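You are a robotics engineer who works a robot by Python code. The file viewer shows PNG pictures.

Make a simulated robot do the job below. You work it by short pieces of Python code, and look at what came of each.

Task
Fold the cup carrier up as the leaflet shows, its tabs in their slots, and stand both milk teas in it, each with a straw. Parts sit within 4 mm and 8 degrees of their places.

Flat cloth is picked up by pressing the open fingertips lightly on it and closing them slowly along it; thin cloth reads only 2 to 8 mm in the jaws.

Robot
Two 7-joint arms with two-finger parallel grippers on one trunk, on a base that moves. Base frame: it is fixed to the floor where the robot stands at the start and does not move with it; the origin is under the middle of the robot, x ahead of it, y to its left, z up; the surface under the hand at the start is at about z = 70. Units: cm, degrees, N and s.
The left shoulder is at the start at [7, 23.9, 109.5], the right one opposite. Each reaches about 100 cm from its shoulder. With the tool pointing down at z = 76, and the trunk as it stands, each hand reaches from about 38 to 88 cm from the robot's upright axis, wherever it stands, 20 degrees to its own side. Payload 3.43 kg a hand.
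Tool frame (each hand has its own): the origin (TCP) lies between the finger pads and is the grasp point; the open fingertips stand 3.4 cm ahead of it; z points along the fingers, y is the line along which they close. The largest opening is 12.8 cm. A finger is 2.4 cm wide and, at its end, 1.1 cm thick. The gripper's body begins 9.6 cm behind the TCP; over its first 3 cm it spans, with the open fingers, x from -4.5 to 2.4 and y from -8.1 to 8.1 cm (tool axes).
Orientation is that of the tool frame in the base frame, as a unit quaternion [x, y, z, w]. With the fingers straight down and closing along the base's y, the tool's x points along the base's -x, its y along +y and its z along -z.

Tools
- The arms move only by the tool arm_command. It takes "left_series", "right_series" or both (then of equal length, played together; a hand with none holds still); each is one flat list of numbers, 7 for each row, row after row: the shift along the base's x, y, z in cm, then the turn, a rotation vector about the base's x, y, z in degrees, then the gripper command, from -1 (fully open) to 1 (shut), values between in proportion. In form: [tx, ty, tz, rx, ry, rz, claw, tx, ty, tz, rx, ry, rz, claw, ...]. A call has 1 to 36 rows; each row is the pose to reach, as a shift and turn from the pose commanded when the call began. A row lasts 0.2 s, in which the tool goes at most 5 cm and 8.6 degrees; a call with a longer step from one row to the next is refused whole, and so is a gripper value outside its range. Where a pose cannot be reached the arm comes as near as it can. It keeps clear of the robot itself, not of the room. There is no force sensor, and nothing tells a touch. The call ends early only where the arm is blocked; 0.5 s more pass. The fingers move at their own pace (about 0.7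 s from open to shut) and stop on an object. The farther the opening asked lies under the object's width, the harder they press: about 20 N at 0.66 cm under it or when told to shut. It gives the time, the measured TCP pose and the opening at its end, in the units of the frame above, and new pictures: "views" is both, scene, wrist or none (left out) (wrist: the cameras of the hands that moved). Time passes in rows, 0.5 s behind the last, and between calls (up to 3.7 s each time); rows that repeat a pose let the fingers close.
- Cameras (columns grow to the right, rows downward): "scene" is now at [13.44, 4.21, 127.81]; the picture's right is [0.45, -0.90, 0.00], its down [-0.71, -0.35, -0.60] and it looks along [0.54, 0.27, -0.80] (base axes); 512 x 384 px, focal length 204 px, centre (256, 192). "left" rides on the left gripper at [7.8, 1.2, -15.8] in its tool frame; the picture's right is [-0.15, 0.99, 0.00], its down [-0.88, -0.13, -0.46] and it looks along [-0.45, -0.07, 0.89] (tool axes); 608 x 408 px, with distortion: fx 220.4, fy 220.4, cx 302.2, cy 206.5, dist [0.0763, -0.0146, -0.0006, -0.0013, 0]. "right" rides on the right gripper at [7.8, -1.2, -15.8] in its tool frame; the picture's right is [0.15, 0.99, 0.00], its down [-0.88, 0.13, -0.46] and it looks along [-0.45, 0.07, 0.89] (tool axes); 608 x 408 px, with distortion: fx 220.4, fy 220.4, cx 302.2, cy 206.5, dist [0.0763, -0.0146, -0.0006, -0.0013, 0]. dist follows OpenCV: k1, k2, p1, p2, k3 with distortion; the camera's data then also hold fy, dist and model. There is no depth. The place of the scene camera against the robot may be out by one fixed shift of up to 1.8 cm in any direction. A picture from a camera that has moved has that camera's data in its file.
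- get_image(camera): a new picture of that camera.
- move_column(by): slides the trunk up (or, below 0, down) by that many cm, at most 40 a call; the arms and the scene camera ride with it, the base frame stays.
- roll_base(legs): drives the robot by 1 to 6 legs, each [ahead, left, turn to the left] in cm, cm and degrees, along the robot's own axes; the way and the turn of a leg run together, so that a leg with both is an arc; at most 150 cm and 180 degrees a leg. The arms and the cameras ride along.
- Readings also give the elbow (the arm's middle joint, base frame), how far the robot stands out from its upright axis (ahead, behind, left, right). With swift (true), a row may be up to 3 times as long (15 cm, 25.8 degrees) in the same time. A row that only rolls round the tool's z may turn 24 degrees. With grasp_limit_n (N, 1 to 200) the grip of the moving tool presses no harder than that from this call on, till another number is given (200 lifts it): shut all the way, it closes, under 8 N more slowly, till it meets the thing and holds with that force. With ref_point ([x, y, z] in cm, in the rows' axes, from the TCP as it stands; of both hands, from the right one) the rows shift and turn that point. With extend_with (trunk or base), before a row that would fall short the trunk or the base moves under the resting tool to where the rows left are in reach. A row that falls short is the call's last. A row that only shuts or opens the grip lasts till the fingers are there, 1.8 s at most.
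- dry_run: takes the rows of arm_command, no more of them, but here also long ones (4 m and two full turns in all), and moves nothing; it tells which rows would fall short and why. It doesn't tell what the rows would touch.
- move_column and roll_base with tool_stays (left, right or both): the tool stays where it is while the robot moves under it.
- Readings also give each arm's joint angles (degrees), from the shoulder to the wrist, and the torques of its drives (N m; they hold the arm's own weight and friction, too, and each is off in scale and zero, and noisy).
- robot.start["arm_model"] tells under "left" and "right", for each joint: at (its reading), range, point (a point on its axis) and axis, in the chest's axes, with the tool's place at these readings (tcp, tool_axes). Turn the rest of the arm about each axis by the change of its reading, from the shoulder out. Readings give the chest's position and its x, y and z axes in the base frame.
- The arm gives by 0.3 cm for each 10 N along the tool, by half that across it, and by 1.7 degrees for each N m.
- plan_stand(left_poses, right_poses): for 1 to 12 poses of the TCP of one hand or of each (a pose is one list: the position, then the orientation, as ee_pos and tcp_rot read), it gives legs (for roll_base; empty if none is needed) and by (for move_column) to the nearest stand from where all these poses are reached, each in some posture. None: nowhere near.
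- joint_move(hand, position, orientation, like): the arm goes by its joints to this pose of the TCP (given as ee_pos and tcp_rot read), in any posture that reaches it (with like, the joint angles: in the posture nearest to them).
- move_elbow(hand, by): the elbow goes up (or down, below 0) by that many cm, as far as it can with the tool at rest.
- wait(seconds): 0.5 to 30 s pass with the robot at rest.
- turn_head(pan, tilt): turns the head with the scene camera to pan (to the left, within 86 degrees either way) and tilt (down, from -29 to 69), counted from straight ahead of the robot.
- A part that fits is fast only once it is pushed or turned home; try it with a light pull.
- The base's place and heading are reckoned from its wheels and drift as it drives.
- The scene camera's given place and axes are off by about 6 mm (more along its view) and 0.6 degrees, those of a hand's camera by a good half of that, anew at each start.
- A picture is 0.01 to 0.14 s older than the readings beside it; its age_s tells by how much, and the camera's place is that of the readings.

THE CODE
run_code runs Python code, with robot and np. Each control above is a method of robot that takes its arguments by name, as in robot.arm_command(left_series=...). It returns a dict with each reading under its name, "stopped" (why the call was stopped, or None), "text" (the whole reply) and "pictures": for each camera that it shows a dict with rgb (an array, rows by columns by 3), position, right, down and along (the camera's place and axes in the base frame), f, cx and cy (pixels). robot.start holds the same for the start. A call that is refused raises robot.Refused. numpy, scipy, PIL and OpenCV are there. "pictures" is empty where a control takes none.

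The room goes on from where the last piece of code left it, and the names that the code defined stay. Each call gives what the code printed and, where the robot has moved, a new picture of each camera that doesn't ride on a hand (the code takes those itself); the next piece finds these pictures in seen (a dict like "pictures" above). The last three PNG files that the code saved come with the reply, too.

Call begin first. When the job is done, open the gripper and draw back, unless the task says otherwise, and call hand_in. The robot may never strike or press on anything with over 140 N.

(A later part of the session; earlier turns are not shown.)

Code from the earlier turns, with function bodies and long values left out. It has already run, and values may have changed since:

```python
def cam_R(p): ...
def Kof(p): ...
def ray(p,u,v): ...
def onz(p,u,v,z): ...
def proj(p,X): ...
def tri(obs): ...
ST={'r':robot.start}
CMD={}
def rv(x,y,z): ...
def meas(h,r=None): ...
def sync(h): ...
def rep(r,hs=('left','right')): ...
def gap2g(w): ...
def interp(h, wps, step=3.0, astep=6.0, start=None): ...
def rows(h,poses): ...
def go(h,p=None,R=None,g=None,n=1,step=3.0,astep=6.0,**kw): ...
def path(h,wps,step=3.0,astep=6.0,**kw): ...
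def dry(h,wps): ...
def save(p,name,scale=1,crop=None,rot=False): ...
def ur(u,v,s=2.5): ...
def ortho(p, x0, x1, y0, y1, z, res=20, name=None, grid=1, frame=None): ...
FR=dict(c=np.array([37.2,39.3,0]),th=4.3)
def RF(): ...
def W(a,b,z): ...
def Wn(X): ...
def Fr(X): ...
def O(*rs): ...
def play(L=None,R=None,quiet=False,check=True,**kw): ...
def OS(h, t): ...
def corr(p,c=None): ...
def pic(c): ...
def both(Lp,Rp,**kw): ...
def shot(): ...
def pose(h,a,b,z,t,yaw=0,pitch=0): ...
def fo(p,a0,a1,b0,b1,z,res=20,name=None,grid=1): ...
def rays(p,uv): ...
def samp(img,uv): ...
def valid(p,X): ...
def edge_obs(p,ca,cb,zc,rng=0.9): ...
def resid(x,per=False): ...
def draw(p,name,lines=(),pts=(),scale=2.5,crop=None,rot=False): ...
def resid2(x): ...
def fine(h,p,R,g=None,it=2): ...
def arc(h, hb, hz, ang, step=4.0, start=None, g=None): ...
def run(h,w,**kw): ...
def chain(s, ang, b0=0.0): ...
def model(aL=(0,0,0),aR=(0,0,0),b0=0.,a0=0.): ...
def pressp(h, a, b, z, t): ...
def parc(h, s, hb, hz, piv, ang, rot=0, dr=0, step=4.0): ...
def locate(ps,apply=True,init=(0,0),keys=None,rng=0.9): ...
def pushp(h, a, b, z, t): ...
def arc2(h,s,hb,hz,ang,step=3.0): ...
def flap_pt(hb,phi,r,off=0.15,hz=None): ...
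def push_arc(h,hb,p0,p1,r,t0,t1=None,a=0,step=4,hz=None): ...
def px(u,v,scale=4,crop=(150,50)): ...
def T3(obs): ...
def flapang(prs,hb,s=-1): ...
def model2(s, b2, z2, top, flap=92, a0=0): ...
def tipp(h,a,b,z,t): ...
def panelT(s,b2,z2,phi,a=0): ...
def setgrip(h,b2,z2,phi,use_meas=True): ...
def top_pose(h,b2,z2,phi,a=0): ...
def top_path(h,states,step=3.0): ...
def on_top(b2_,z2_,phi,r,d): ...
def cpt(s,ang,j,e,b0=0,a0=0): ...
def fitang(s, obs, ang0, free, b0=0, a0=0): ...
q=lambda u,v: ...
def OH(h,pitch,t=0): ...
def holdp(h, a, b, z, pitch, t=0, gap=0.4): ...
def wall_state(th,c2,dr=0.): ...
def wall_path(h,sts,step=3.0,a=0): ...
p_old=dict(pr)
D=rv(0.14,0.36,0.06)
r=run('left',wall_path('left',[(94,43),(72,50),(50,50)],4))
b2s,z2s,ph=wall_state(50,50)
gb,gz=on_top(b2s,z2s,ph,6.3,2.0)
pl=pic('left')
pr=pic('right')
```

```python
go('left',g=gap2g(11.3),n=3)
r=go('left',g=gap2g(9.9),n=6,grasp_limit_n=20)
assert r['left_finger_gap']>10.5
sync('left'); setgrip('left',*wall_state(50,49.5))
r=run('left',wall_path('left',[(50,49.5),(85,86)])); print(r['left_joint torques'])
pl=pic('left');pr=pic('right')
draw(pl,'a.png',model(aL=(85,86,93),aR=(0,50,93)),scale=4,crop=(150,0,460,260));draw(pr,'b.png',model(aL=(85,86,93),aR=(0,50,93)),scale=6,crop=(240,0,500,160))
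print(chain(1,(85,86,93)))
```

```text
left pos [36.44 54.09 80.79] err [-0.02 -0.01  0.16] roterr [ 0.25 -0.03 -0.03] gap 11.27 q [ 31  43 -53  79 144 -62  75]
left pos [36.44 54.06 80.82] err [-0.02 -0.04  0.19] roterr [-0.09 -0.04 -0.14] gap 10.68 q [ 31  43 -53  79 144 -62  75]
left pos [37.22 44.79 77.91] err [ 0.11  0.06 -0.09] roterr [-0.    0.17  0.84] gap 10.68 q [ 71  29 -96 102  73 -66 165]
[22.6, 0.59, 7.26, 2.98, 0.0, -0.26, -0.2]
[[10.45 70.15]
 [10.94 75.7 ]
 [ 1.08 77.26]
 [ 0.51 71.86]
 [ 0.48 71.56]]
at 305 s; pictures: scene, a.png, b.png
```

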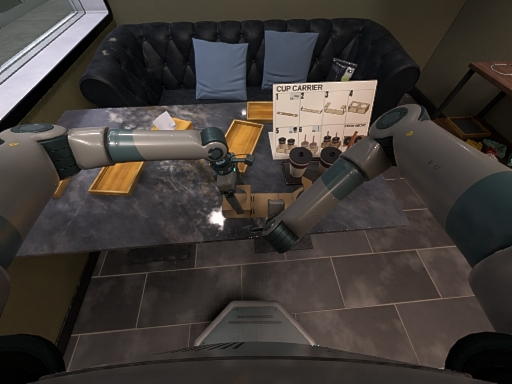

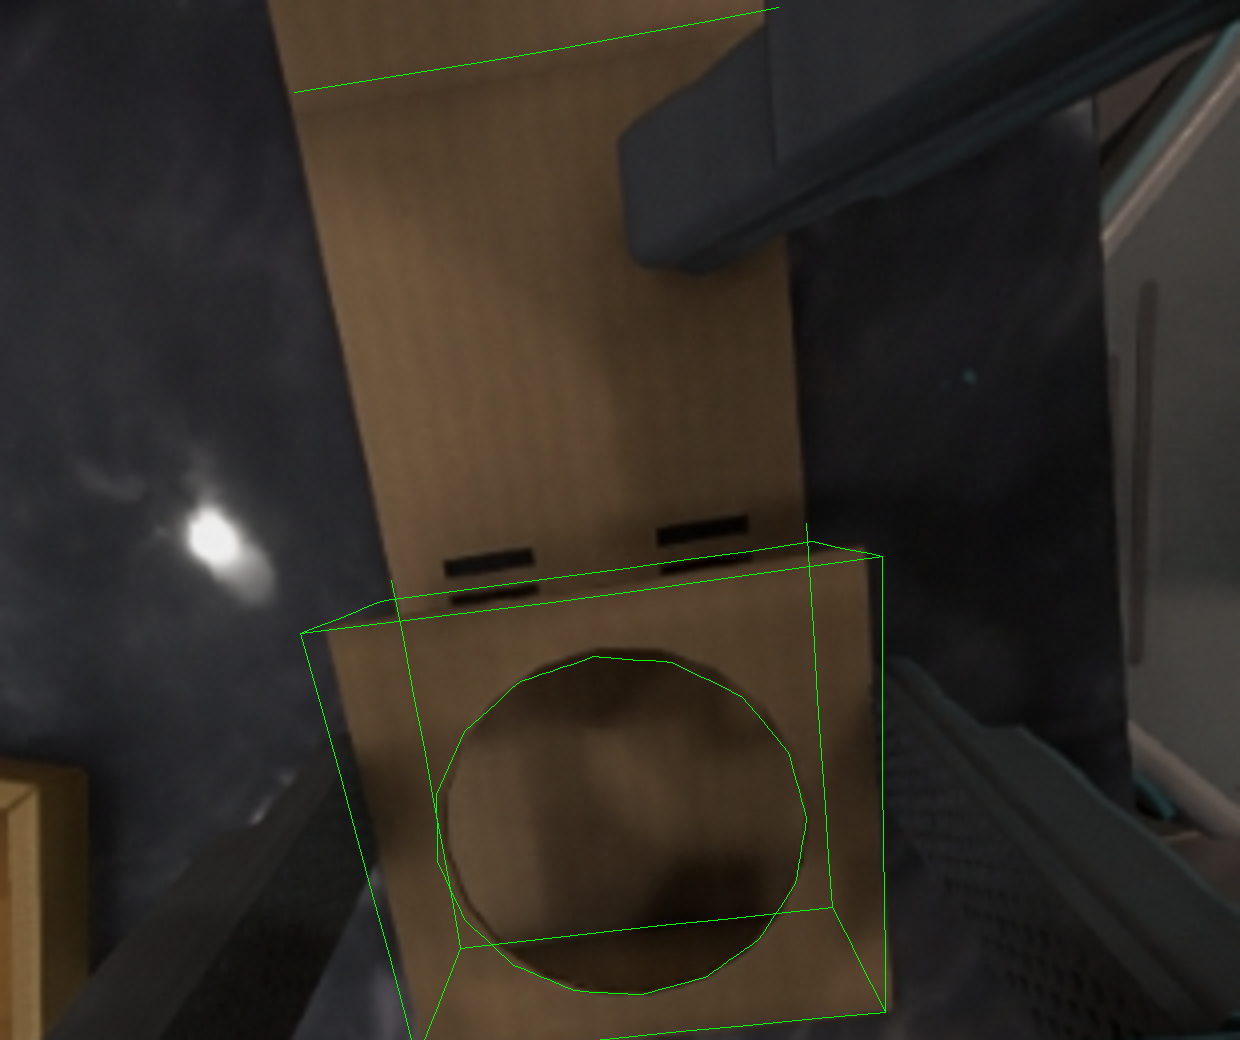

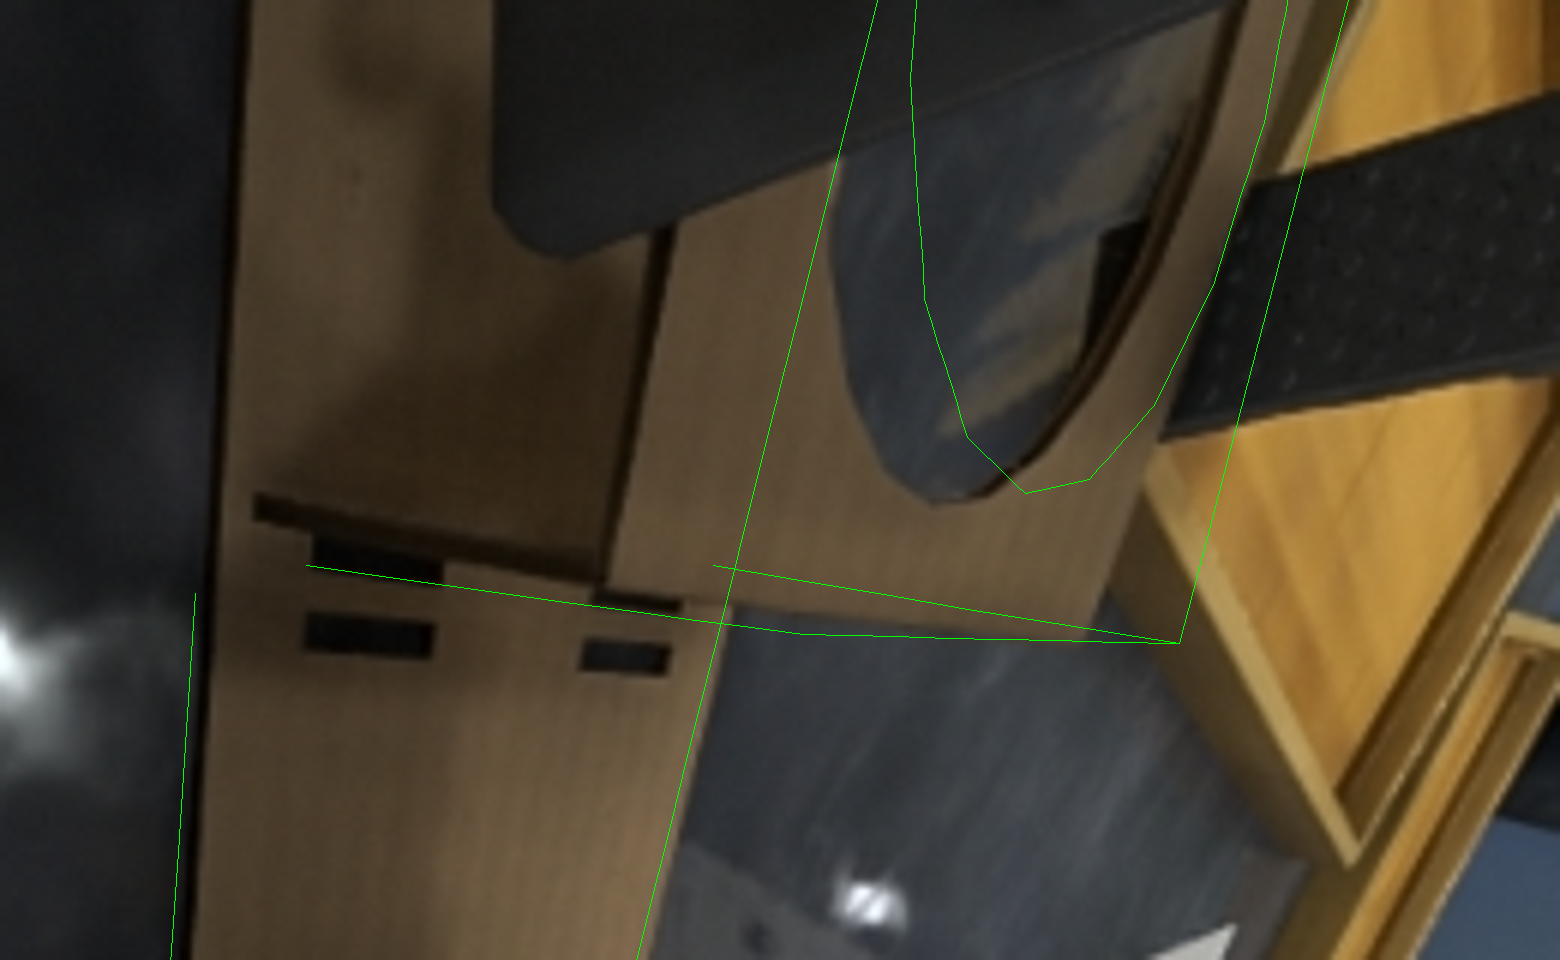

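```python
qr=lambda u,v:px(u,v,6,(240,0)); ql=lambda u,v:px(u,v,4,(150,0))
print('slots R',T3([(pl,*ql(702,530)),(pr,*qr(370,636))]),T3([(pl,*ql(489,563)),(pr,*qr(625,656))]))
print('c1 back',T3([(pl,*ql(328,632)),(pr,*qr(1087,640))]),'c1 front',T3([(pl,*ql(865,549)),(pr,*qr(604,583))]))
fitang(1,[(pr,2,-1,qr(595,568)),(pr,2,1,qr(1080,630)),(pr,3,-1,qr(255,507)),(pl,2,1,ql(330,635)),(pl,2,-1,ql(865,554))],(85,86,93),[0,1,2,'a'],b0=0.15)
save(pr,'a.png',14,crop=(265,60,375,130))
save(pl,'b.png',10,crop=(225,115,380,175))
```

```text
slots R (array([-2.75, -0.21, 70.36]), [np.float64(0.01), np.float64(0.01)]) (array([ 2.79, -0.13, 70.32]), [np.float64(0.02), np.float64(0.02)])
c1 back (array([ 5.29,  1.04, 76.14]), [np.float64(0.06), np.float64(0.06)]) c1 front (array([-5.39,  0.86, 76.15]), [np.float64(0.03), np.float64(0.03)])
fit ([np.float64(86.07649253902166), np.float64(92.01728761302103), np.float64(91.35837760782513)], 0.15, np.float64(0.004617436705952438)) res [ 0.45 -1.63  0.73  1.17 -2.38 -0.17 -2.01 -1.82  0.04  0.26]
at 305 s; pictures: a.png, b.png
```

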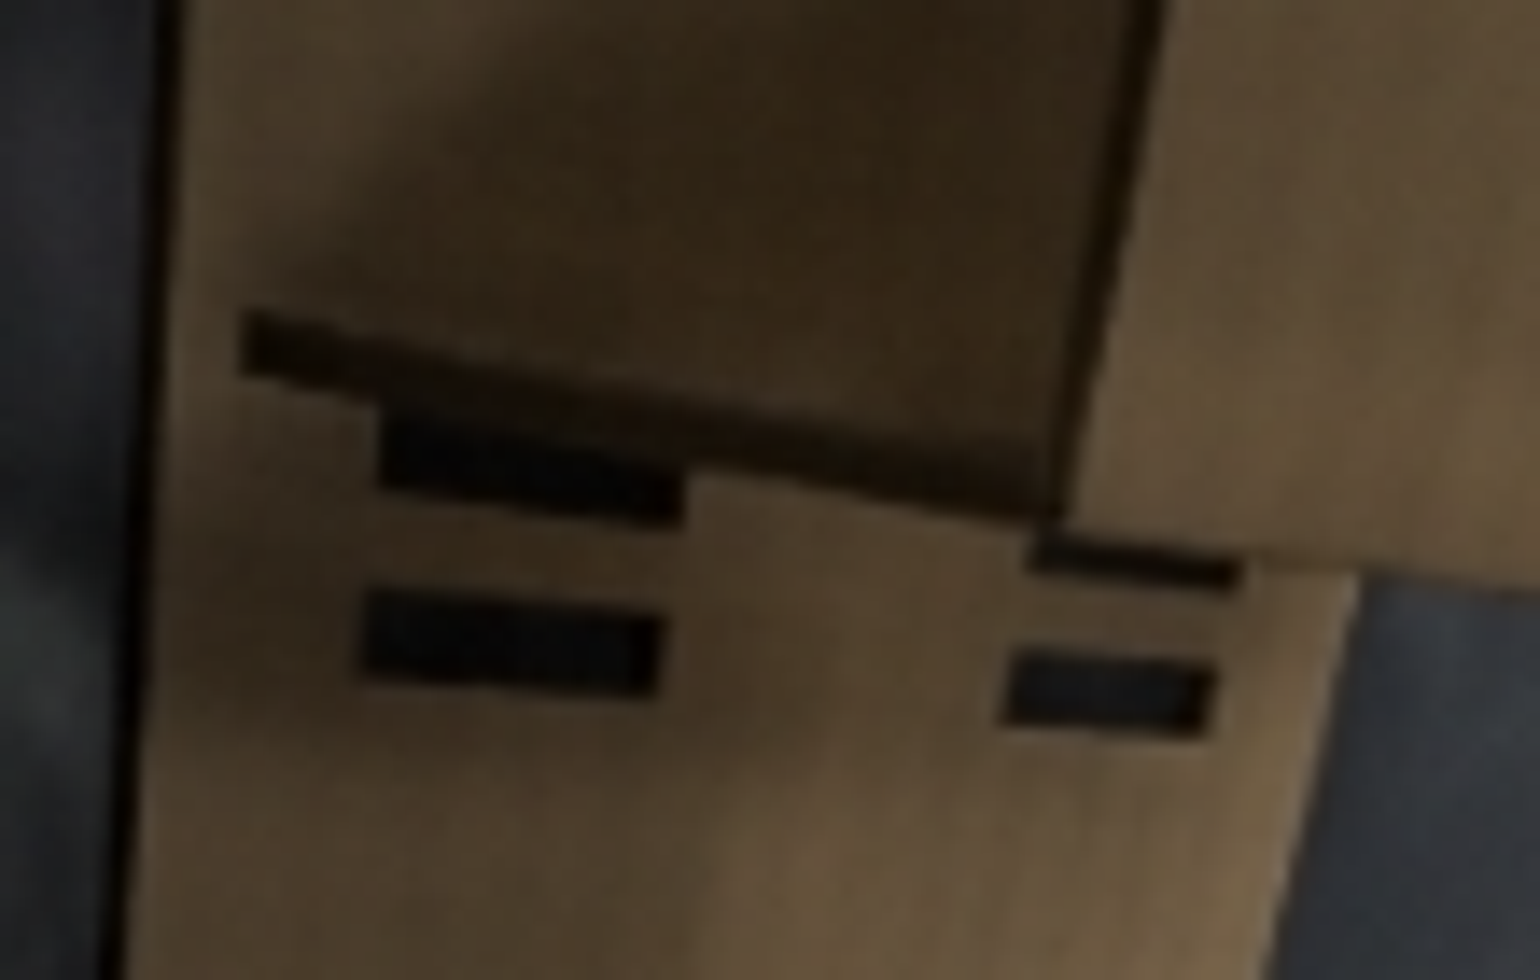

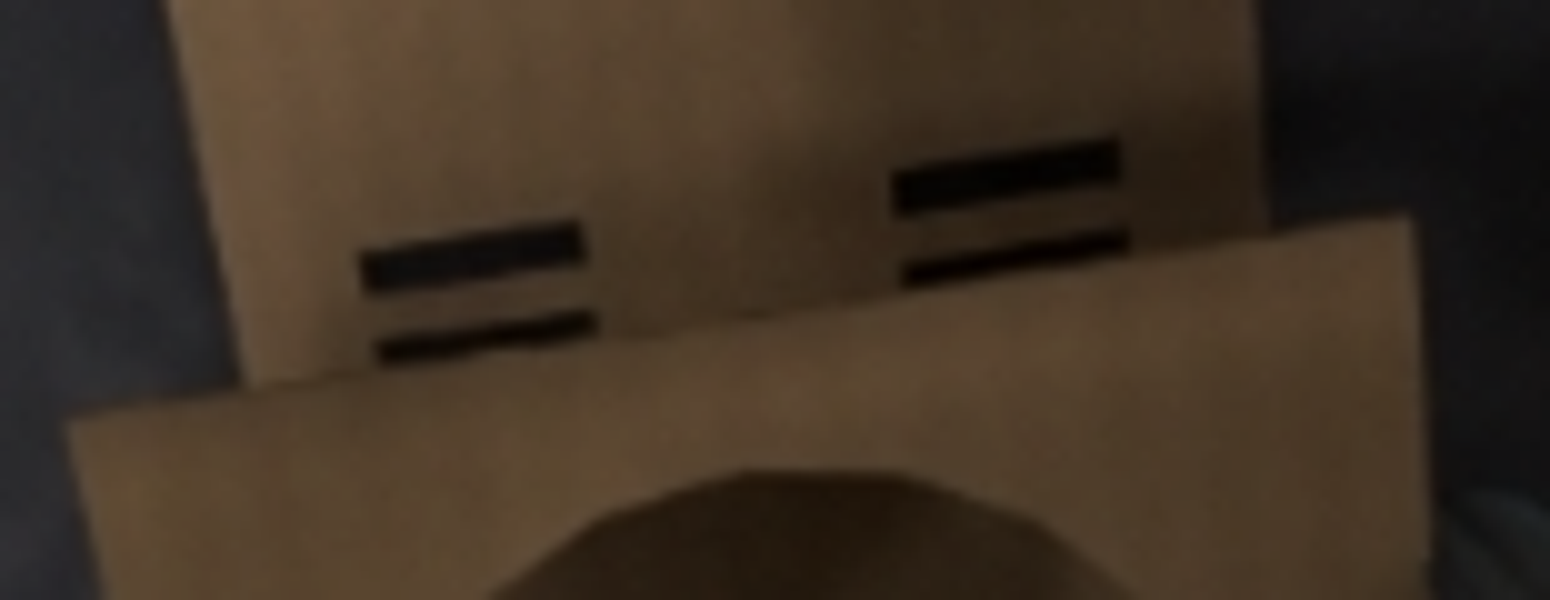

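```python
def nudge(h,da=0,db=0,dz=0,n=3,**kw): return go(h,CMD[h]['p']+RF().apply([da,db,dz]),n=n,**kw)
nudge('left',dz=0.3)
nudge('left',db=-0.35)
pl=pic('left');pr=pic('right')
save(pr,'a.png',14,crop=(265,60,375,130))
save(pl,'b.png',10,crop=(225,115,380,175))
```

```text
left pos [37.16 44.62 78.21] err [ 0.05 -0.11 -0.09] roterr [-0.08 -0.09  0.71] gap 10.68 q [ 71  29 -96 102  73 -66 165]
left pos [37.1  44.28 78.15] err [-0.03 -0.1  -0.15] roterr [-0.08 -0.09  0.71] gap 10.68 q [ 71  29 -96 102  73 -67 165]
at 307 s; pictures: scene, a.png, b.png
```

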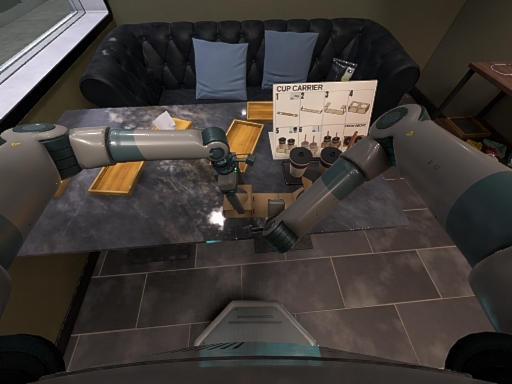

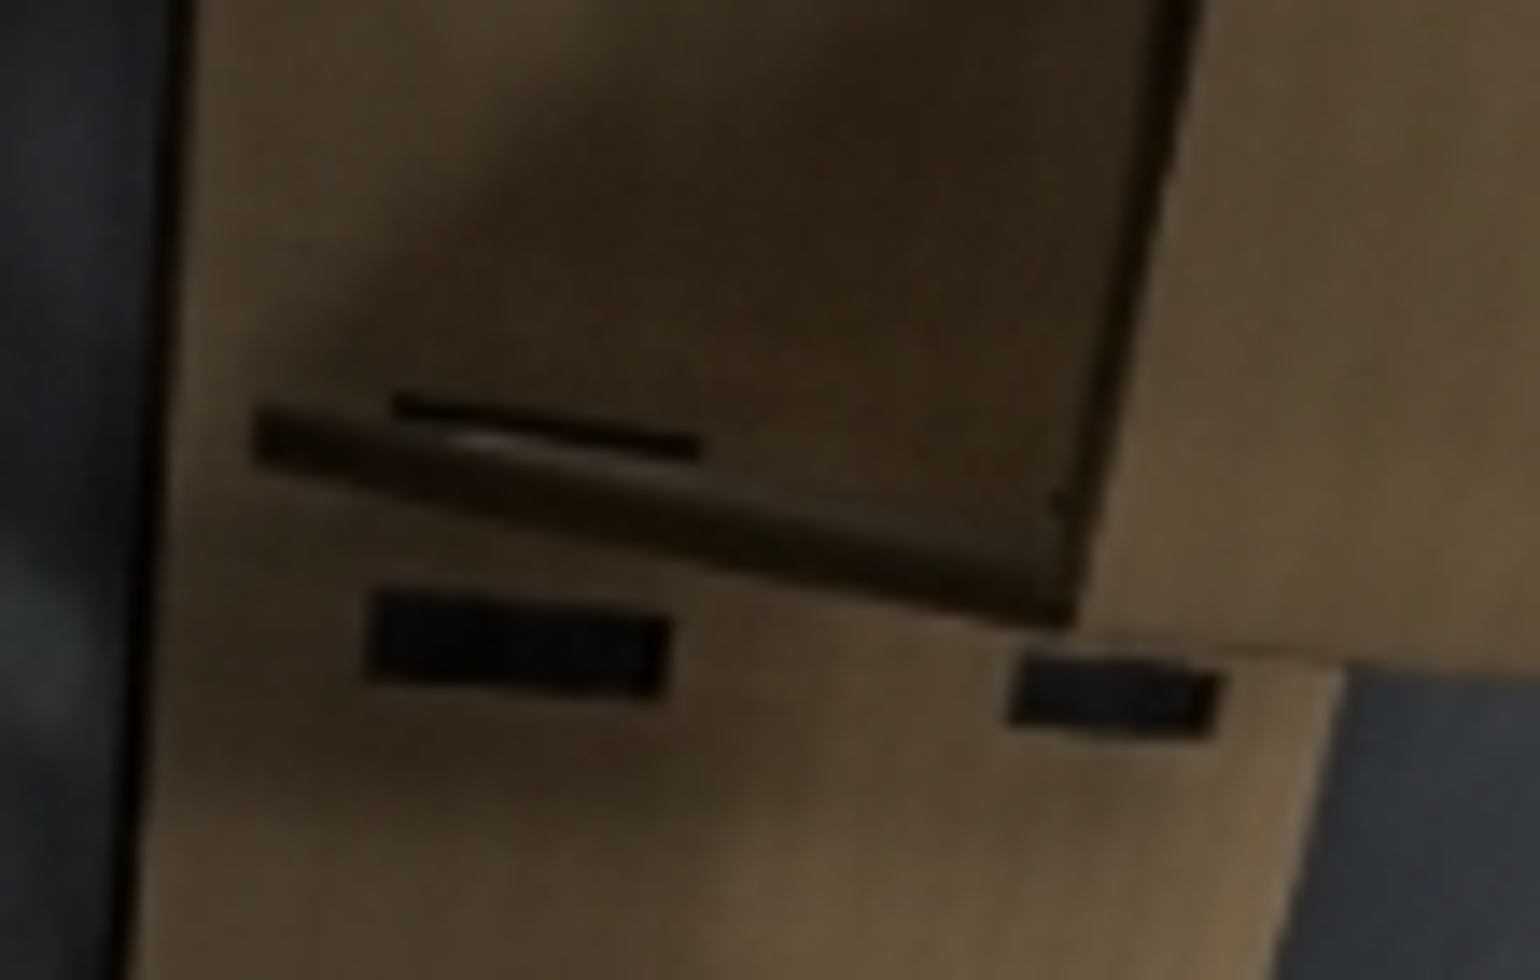

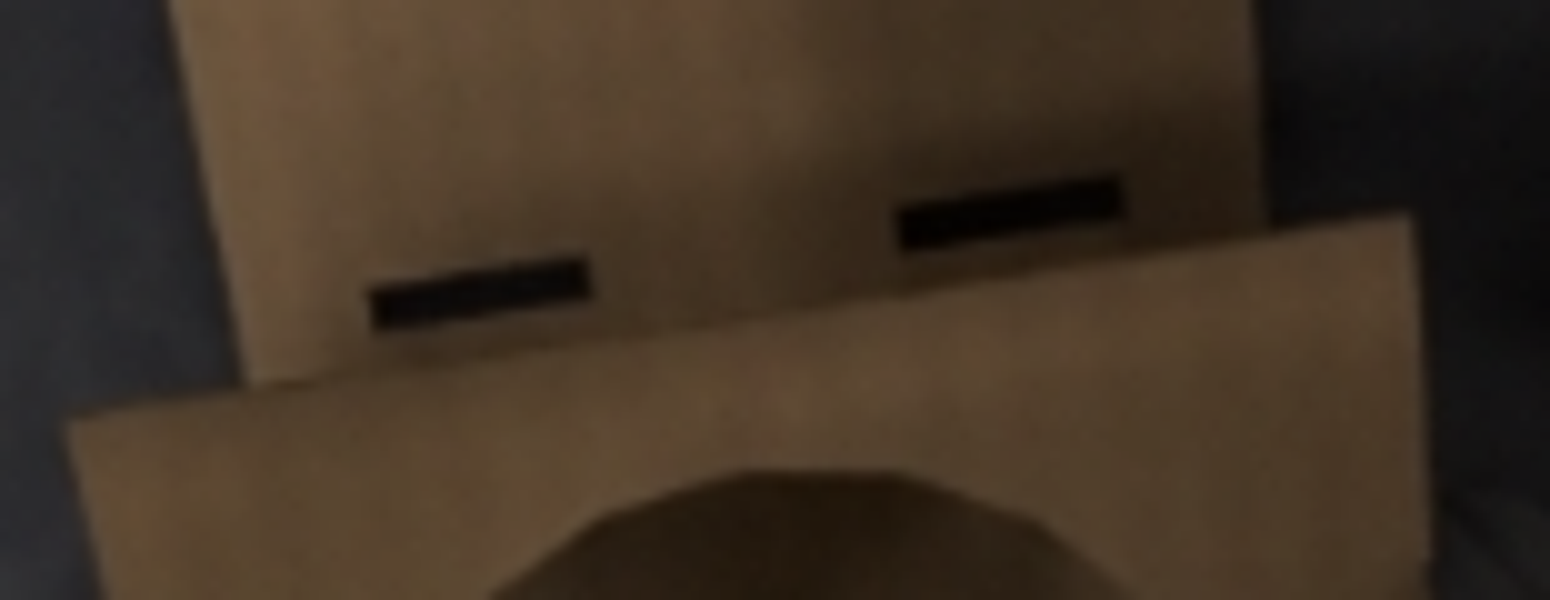

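```python
r=nudge('left',db=0.07,dz=-0.3); print(r['left_joint torques'])
pr=pic('right');save(pr,'a.png',14,crop=(265,60,375,130))
r=nudge('left',dz=-0.3); print(r['left_joint torques'])
pl=pic('left');pr=pic('right')
save(pr,'b.png',14,crop=(265,60,375,130))
save(pl,'c.png',10,crop=(225,115,380,175))
```

```text
left pos [37.23 44.33 77.86] err [ 0.1  -0.12 -0.14] roterr [0.09 0.08 0.77] gap 10.68 q [ 70  29 -96 102  73 -67 165]
[23.89, -0.45, 7.51, 3.22, 0.4, -0.14, -0.23]
left pos [37.13 44.37 77.95] err [ 0.   -0.08  0.25] roterr [0.57 0.1  0.77] gap 10.68 q [ 71  28 -96 101  73 -67 165]
[20.52, 0.4, 5.94, 2.19, -0.01, 0.18, -0.2]
at 308 s; pictures: scene, a.png, b.png, c.png
```

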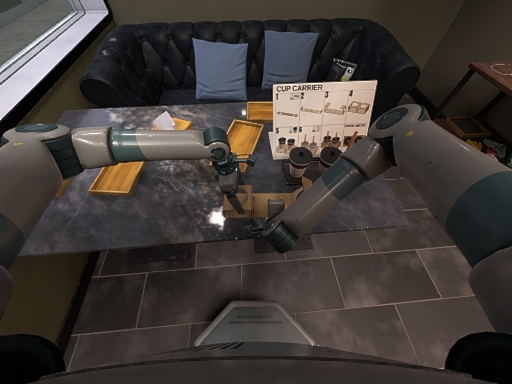

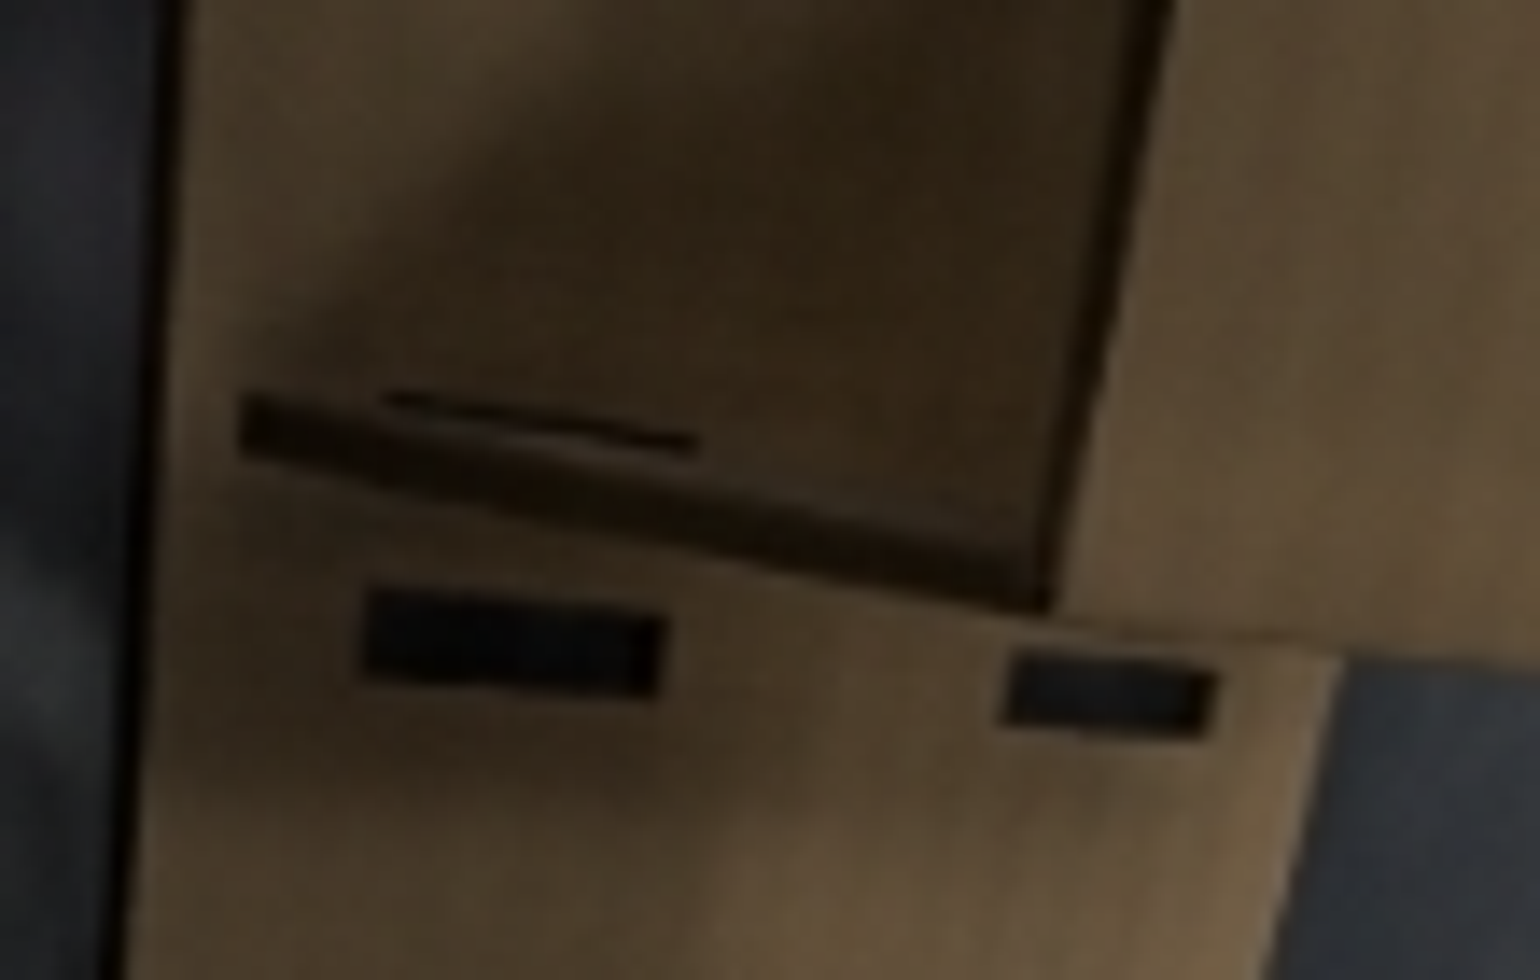

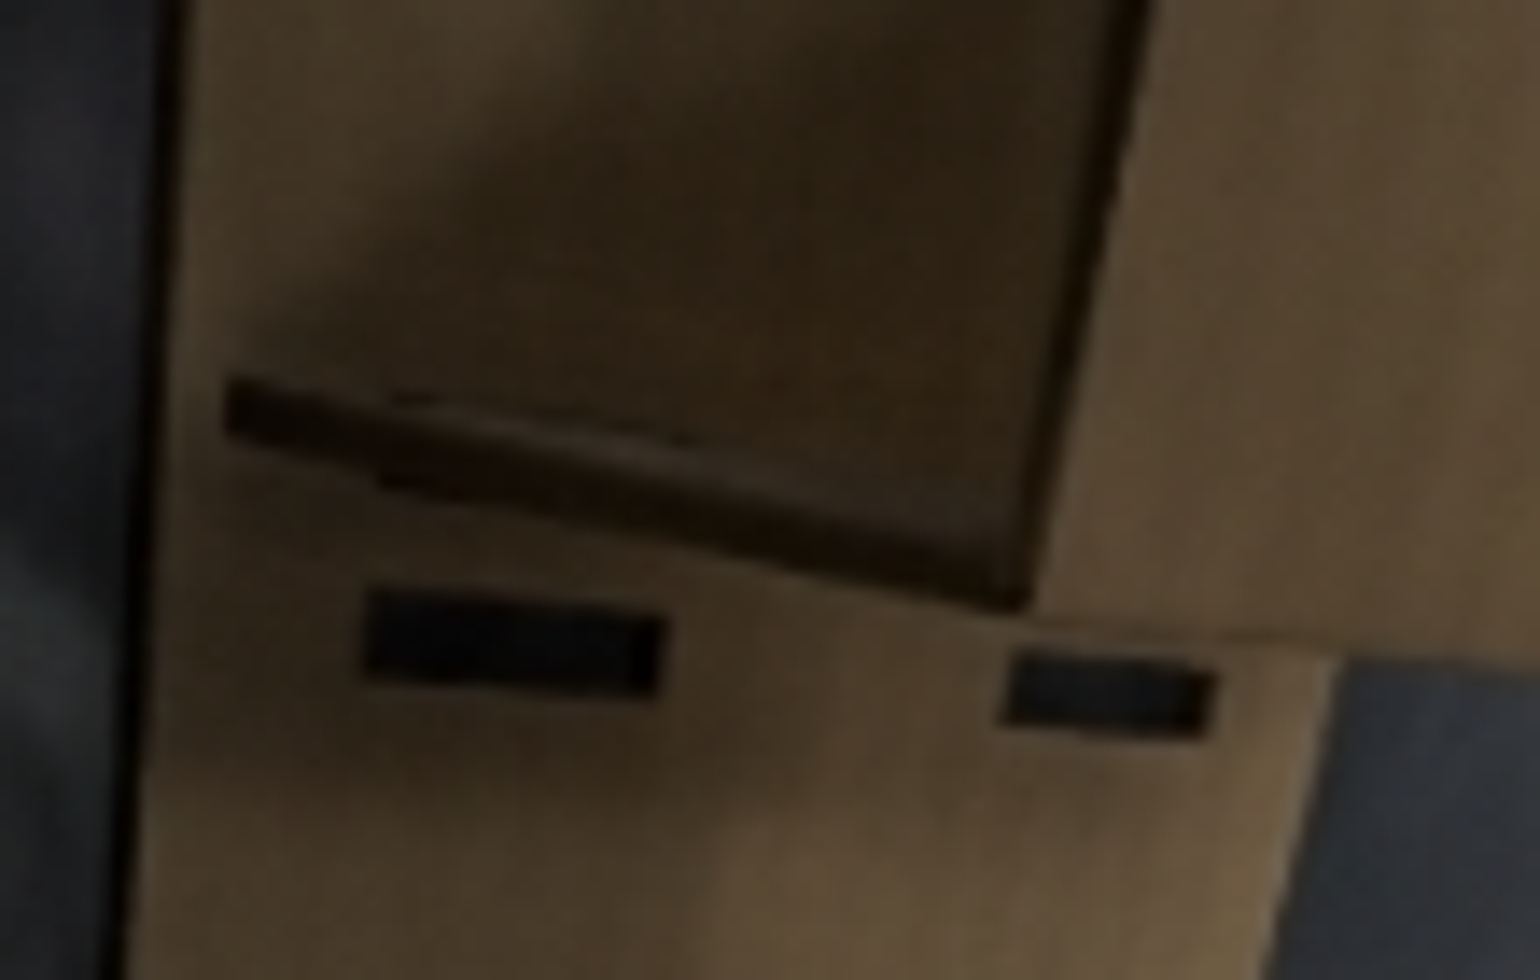

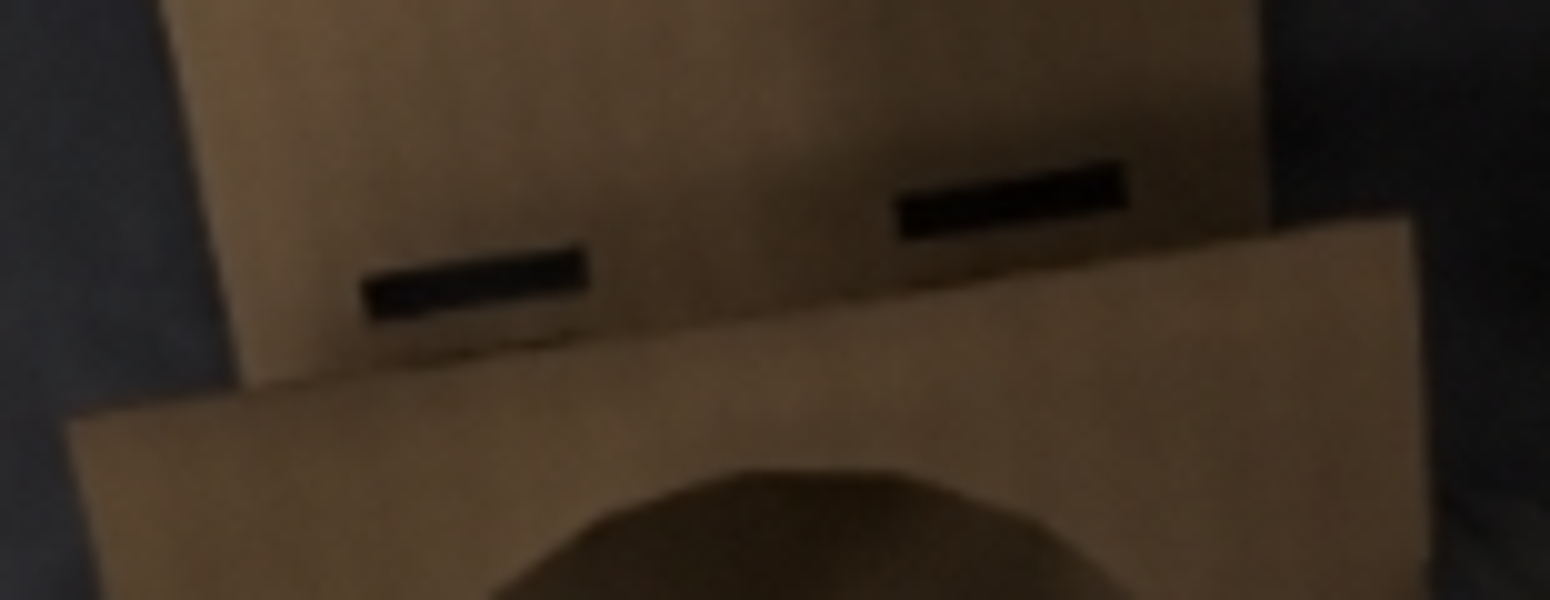

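```python
r=run('left',arc2('left',1,10.7,75.7,2.5,0.8)); print(r['left_joint torques'])
pr=pic('right');save(pr,'a.png',14,crop=(265,60,375,130))
r=nudge('left',dz=-0.2); print(r['left_joint torques'])
pl=pic('left');pr=pic('right')
save(pr,'b.png',14,crop=(265,60,375,130))
save(pl,'c.png',10,crop=(225,115,380,175))
```

```text
left pos [37.11 44.29 77.74] err [-0.02 -0.08  0.31] roterr [-0.54  0.02  0.6 ] gap 10.68 q [ 71  27 -97 101  73 -68 166]
[20.26, 0.35, 4.07, 1.39, -0.18, -0.64, -0.21]
left pos [37.11 44.28 77.74] err [-0.02 -0.09  0.51] roterr [-0.29 -0.05  0.6 ] gap 10.68 q [ 71  27 -97 101  73 -68 166]
[18.89, 0.47, 3.67, 0.76, -0.26, -0.74, -0.23]
at 310 s; pictures: scene, a.png, b.png, c.png
```

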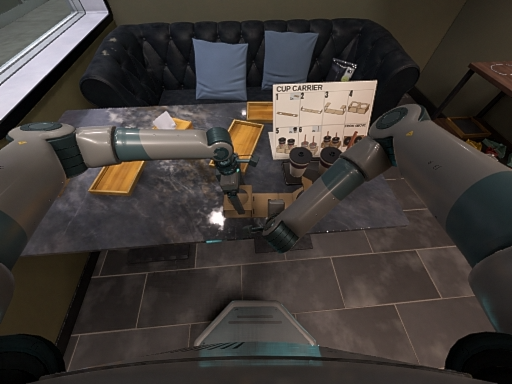

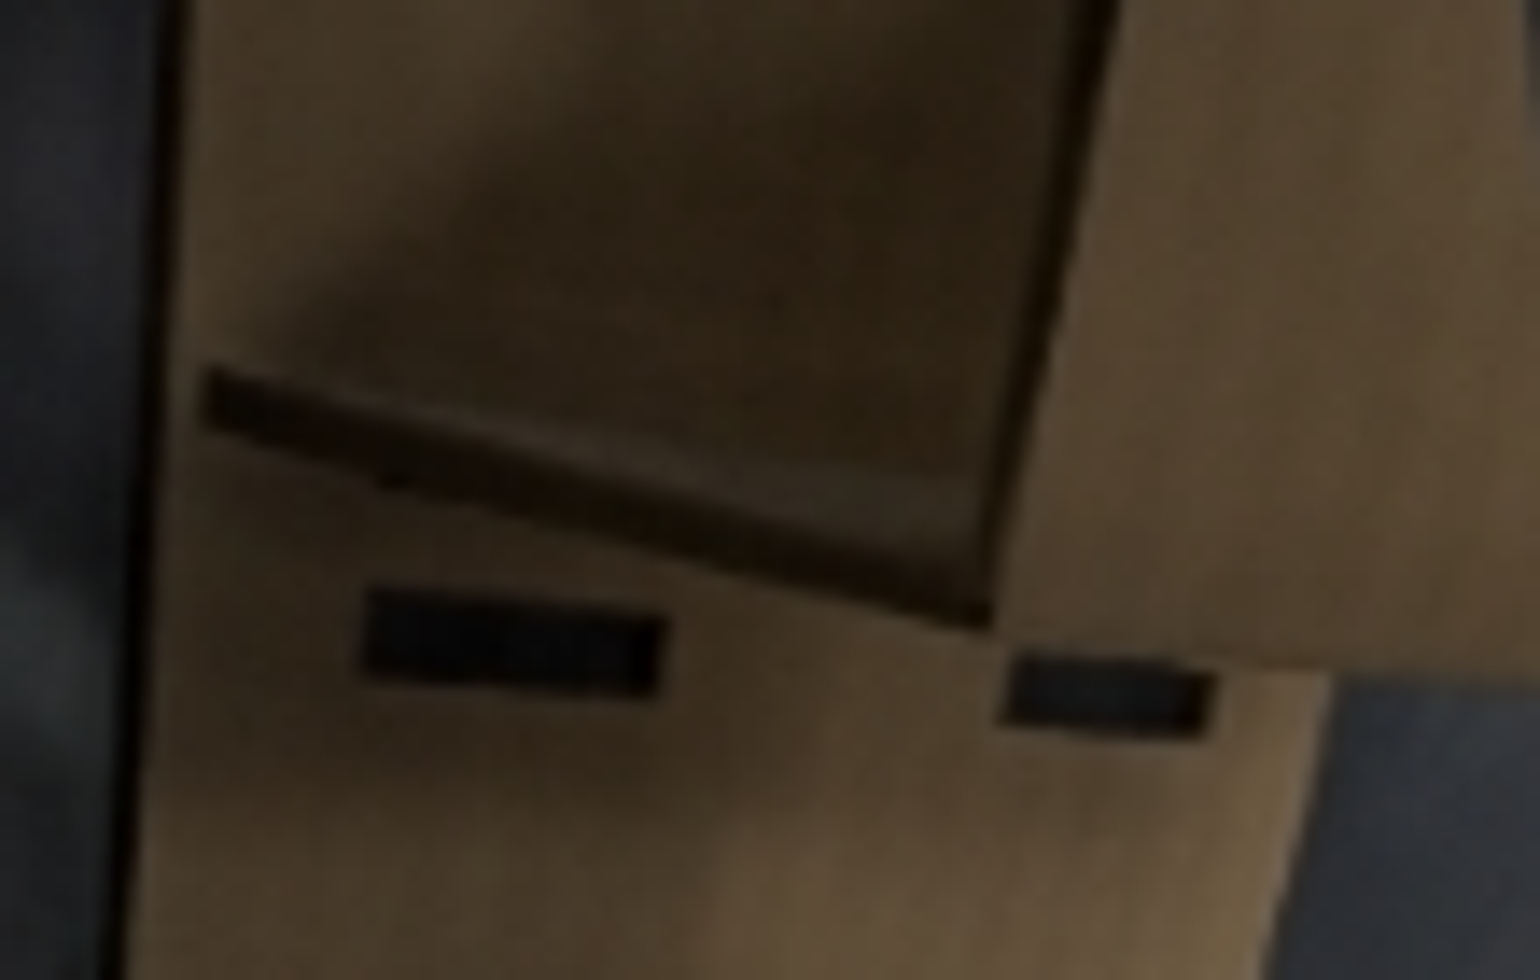

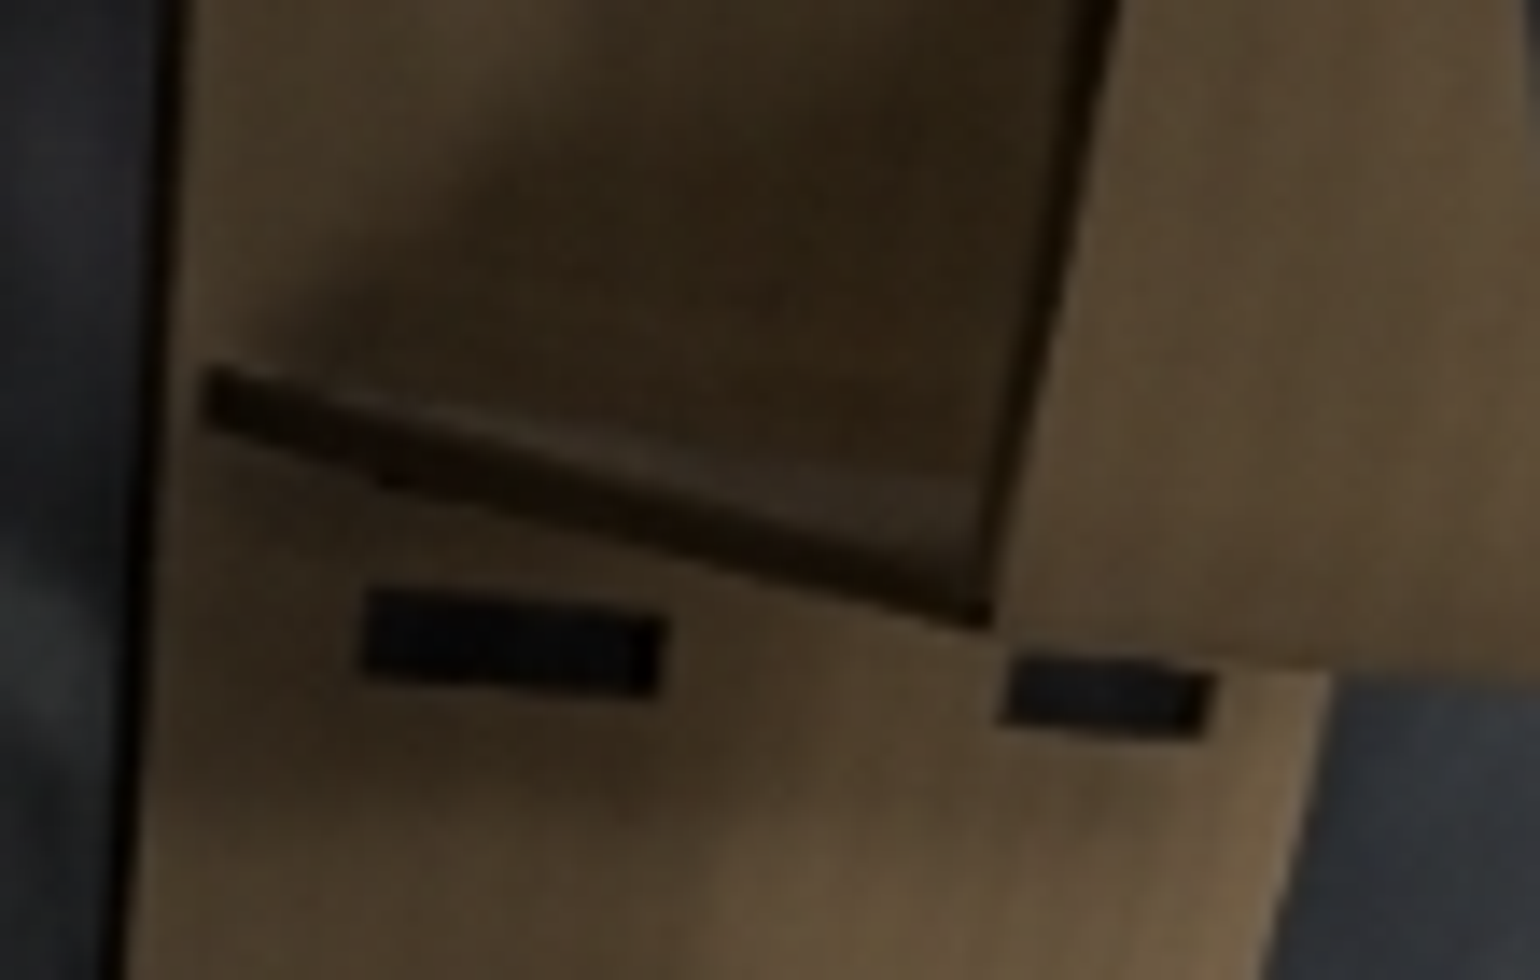

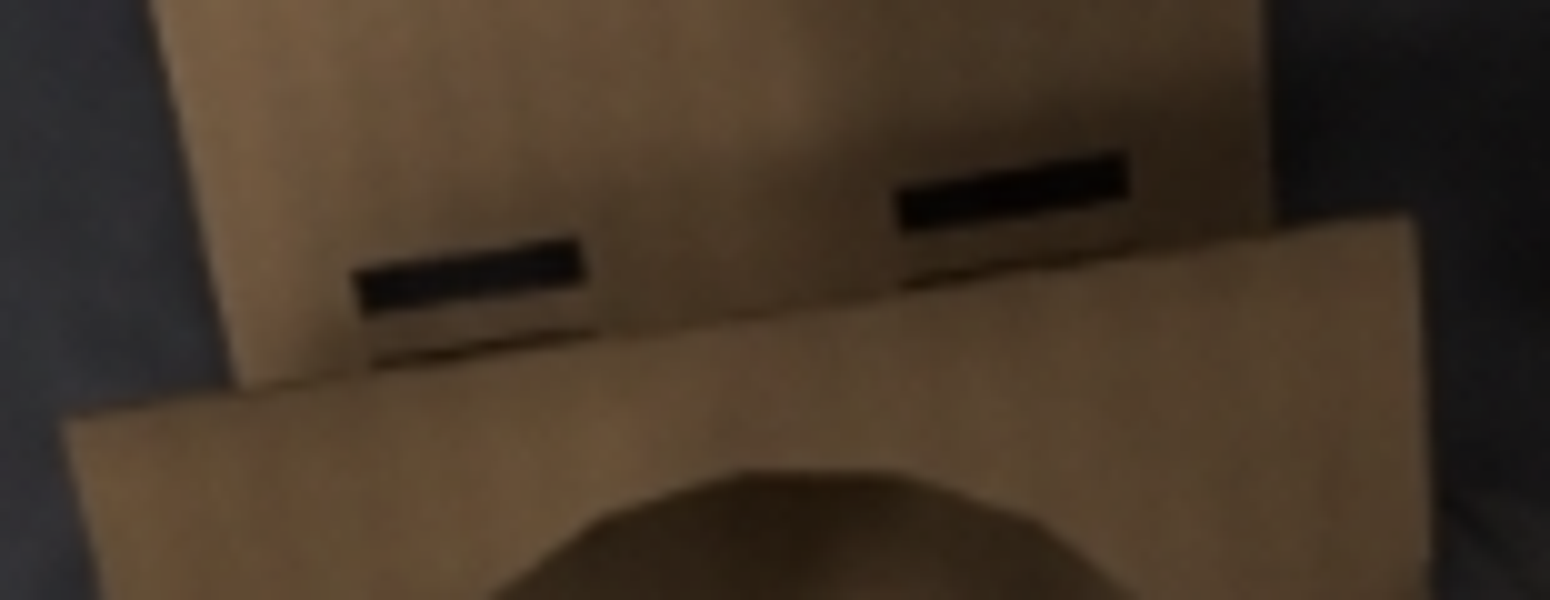

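```python
r=nudge('left',db=0.08,dz=0.5); print(r['left_joint torques'])
pr=pic('right');save(pr,'a.png',14,crop=(265,60,375,130))
go('left',g=gap2g(11.5),n=5); go('left',g=-1,n=3)
robot.wait(seconds=1)
pl=pic('left');pr=pic('right')
save(pr,'b.png',14,crop=(265,60,375,130))
save(pl,'c.png',2.5)
```

```text
left pos [37.11 44.28 77.74] err [-0.02 -0.17  0.01] roterr [-0.29 -0.05  0.6 ] gap 10.68 q [ 71  27 -97 101  73 -68 166]
[22.58, 3.01, 5.77, 2.43, -0.07, -1.14, -0.19]
left pos [37.15 44.5  77.78] err [0.02 0.05 0.05] roterr [0.11 0.17 0.18] gap 11.54 q [ 71  27 -97 101  73 -69 166]
left pos [37.11 44.41 77.57] err [-0.02 -0.04 -0.16] roterr [0.11 0.17 0.18] gap 12.79 q [ 71  27 -97 101  73 -69 165]
at 315 s; pictures: scene, a.png, b.png, c.png
```

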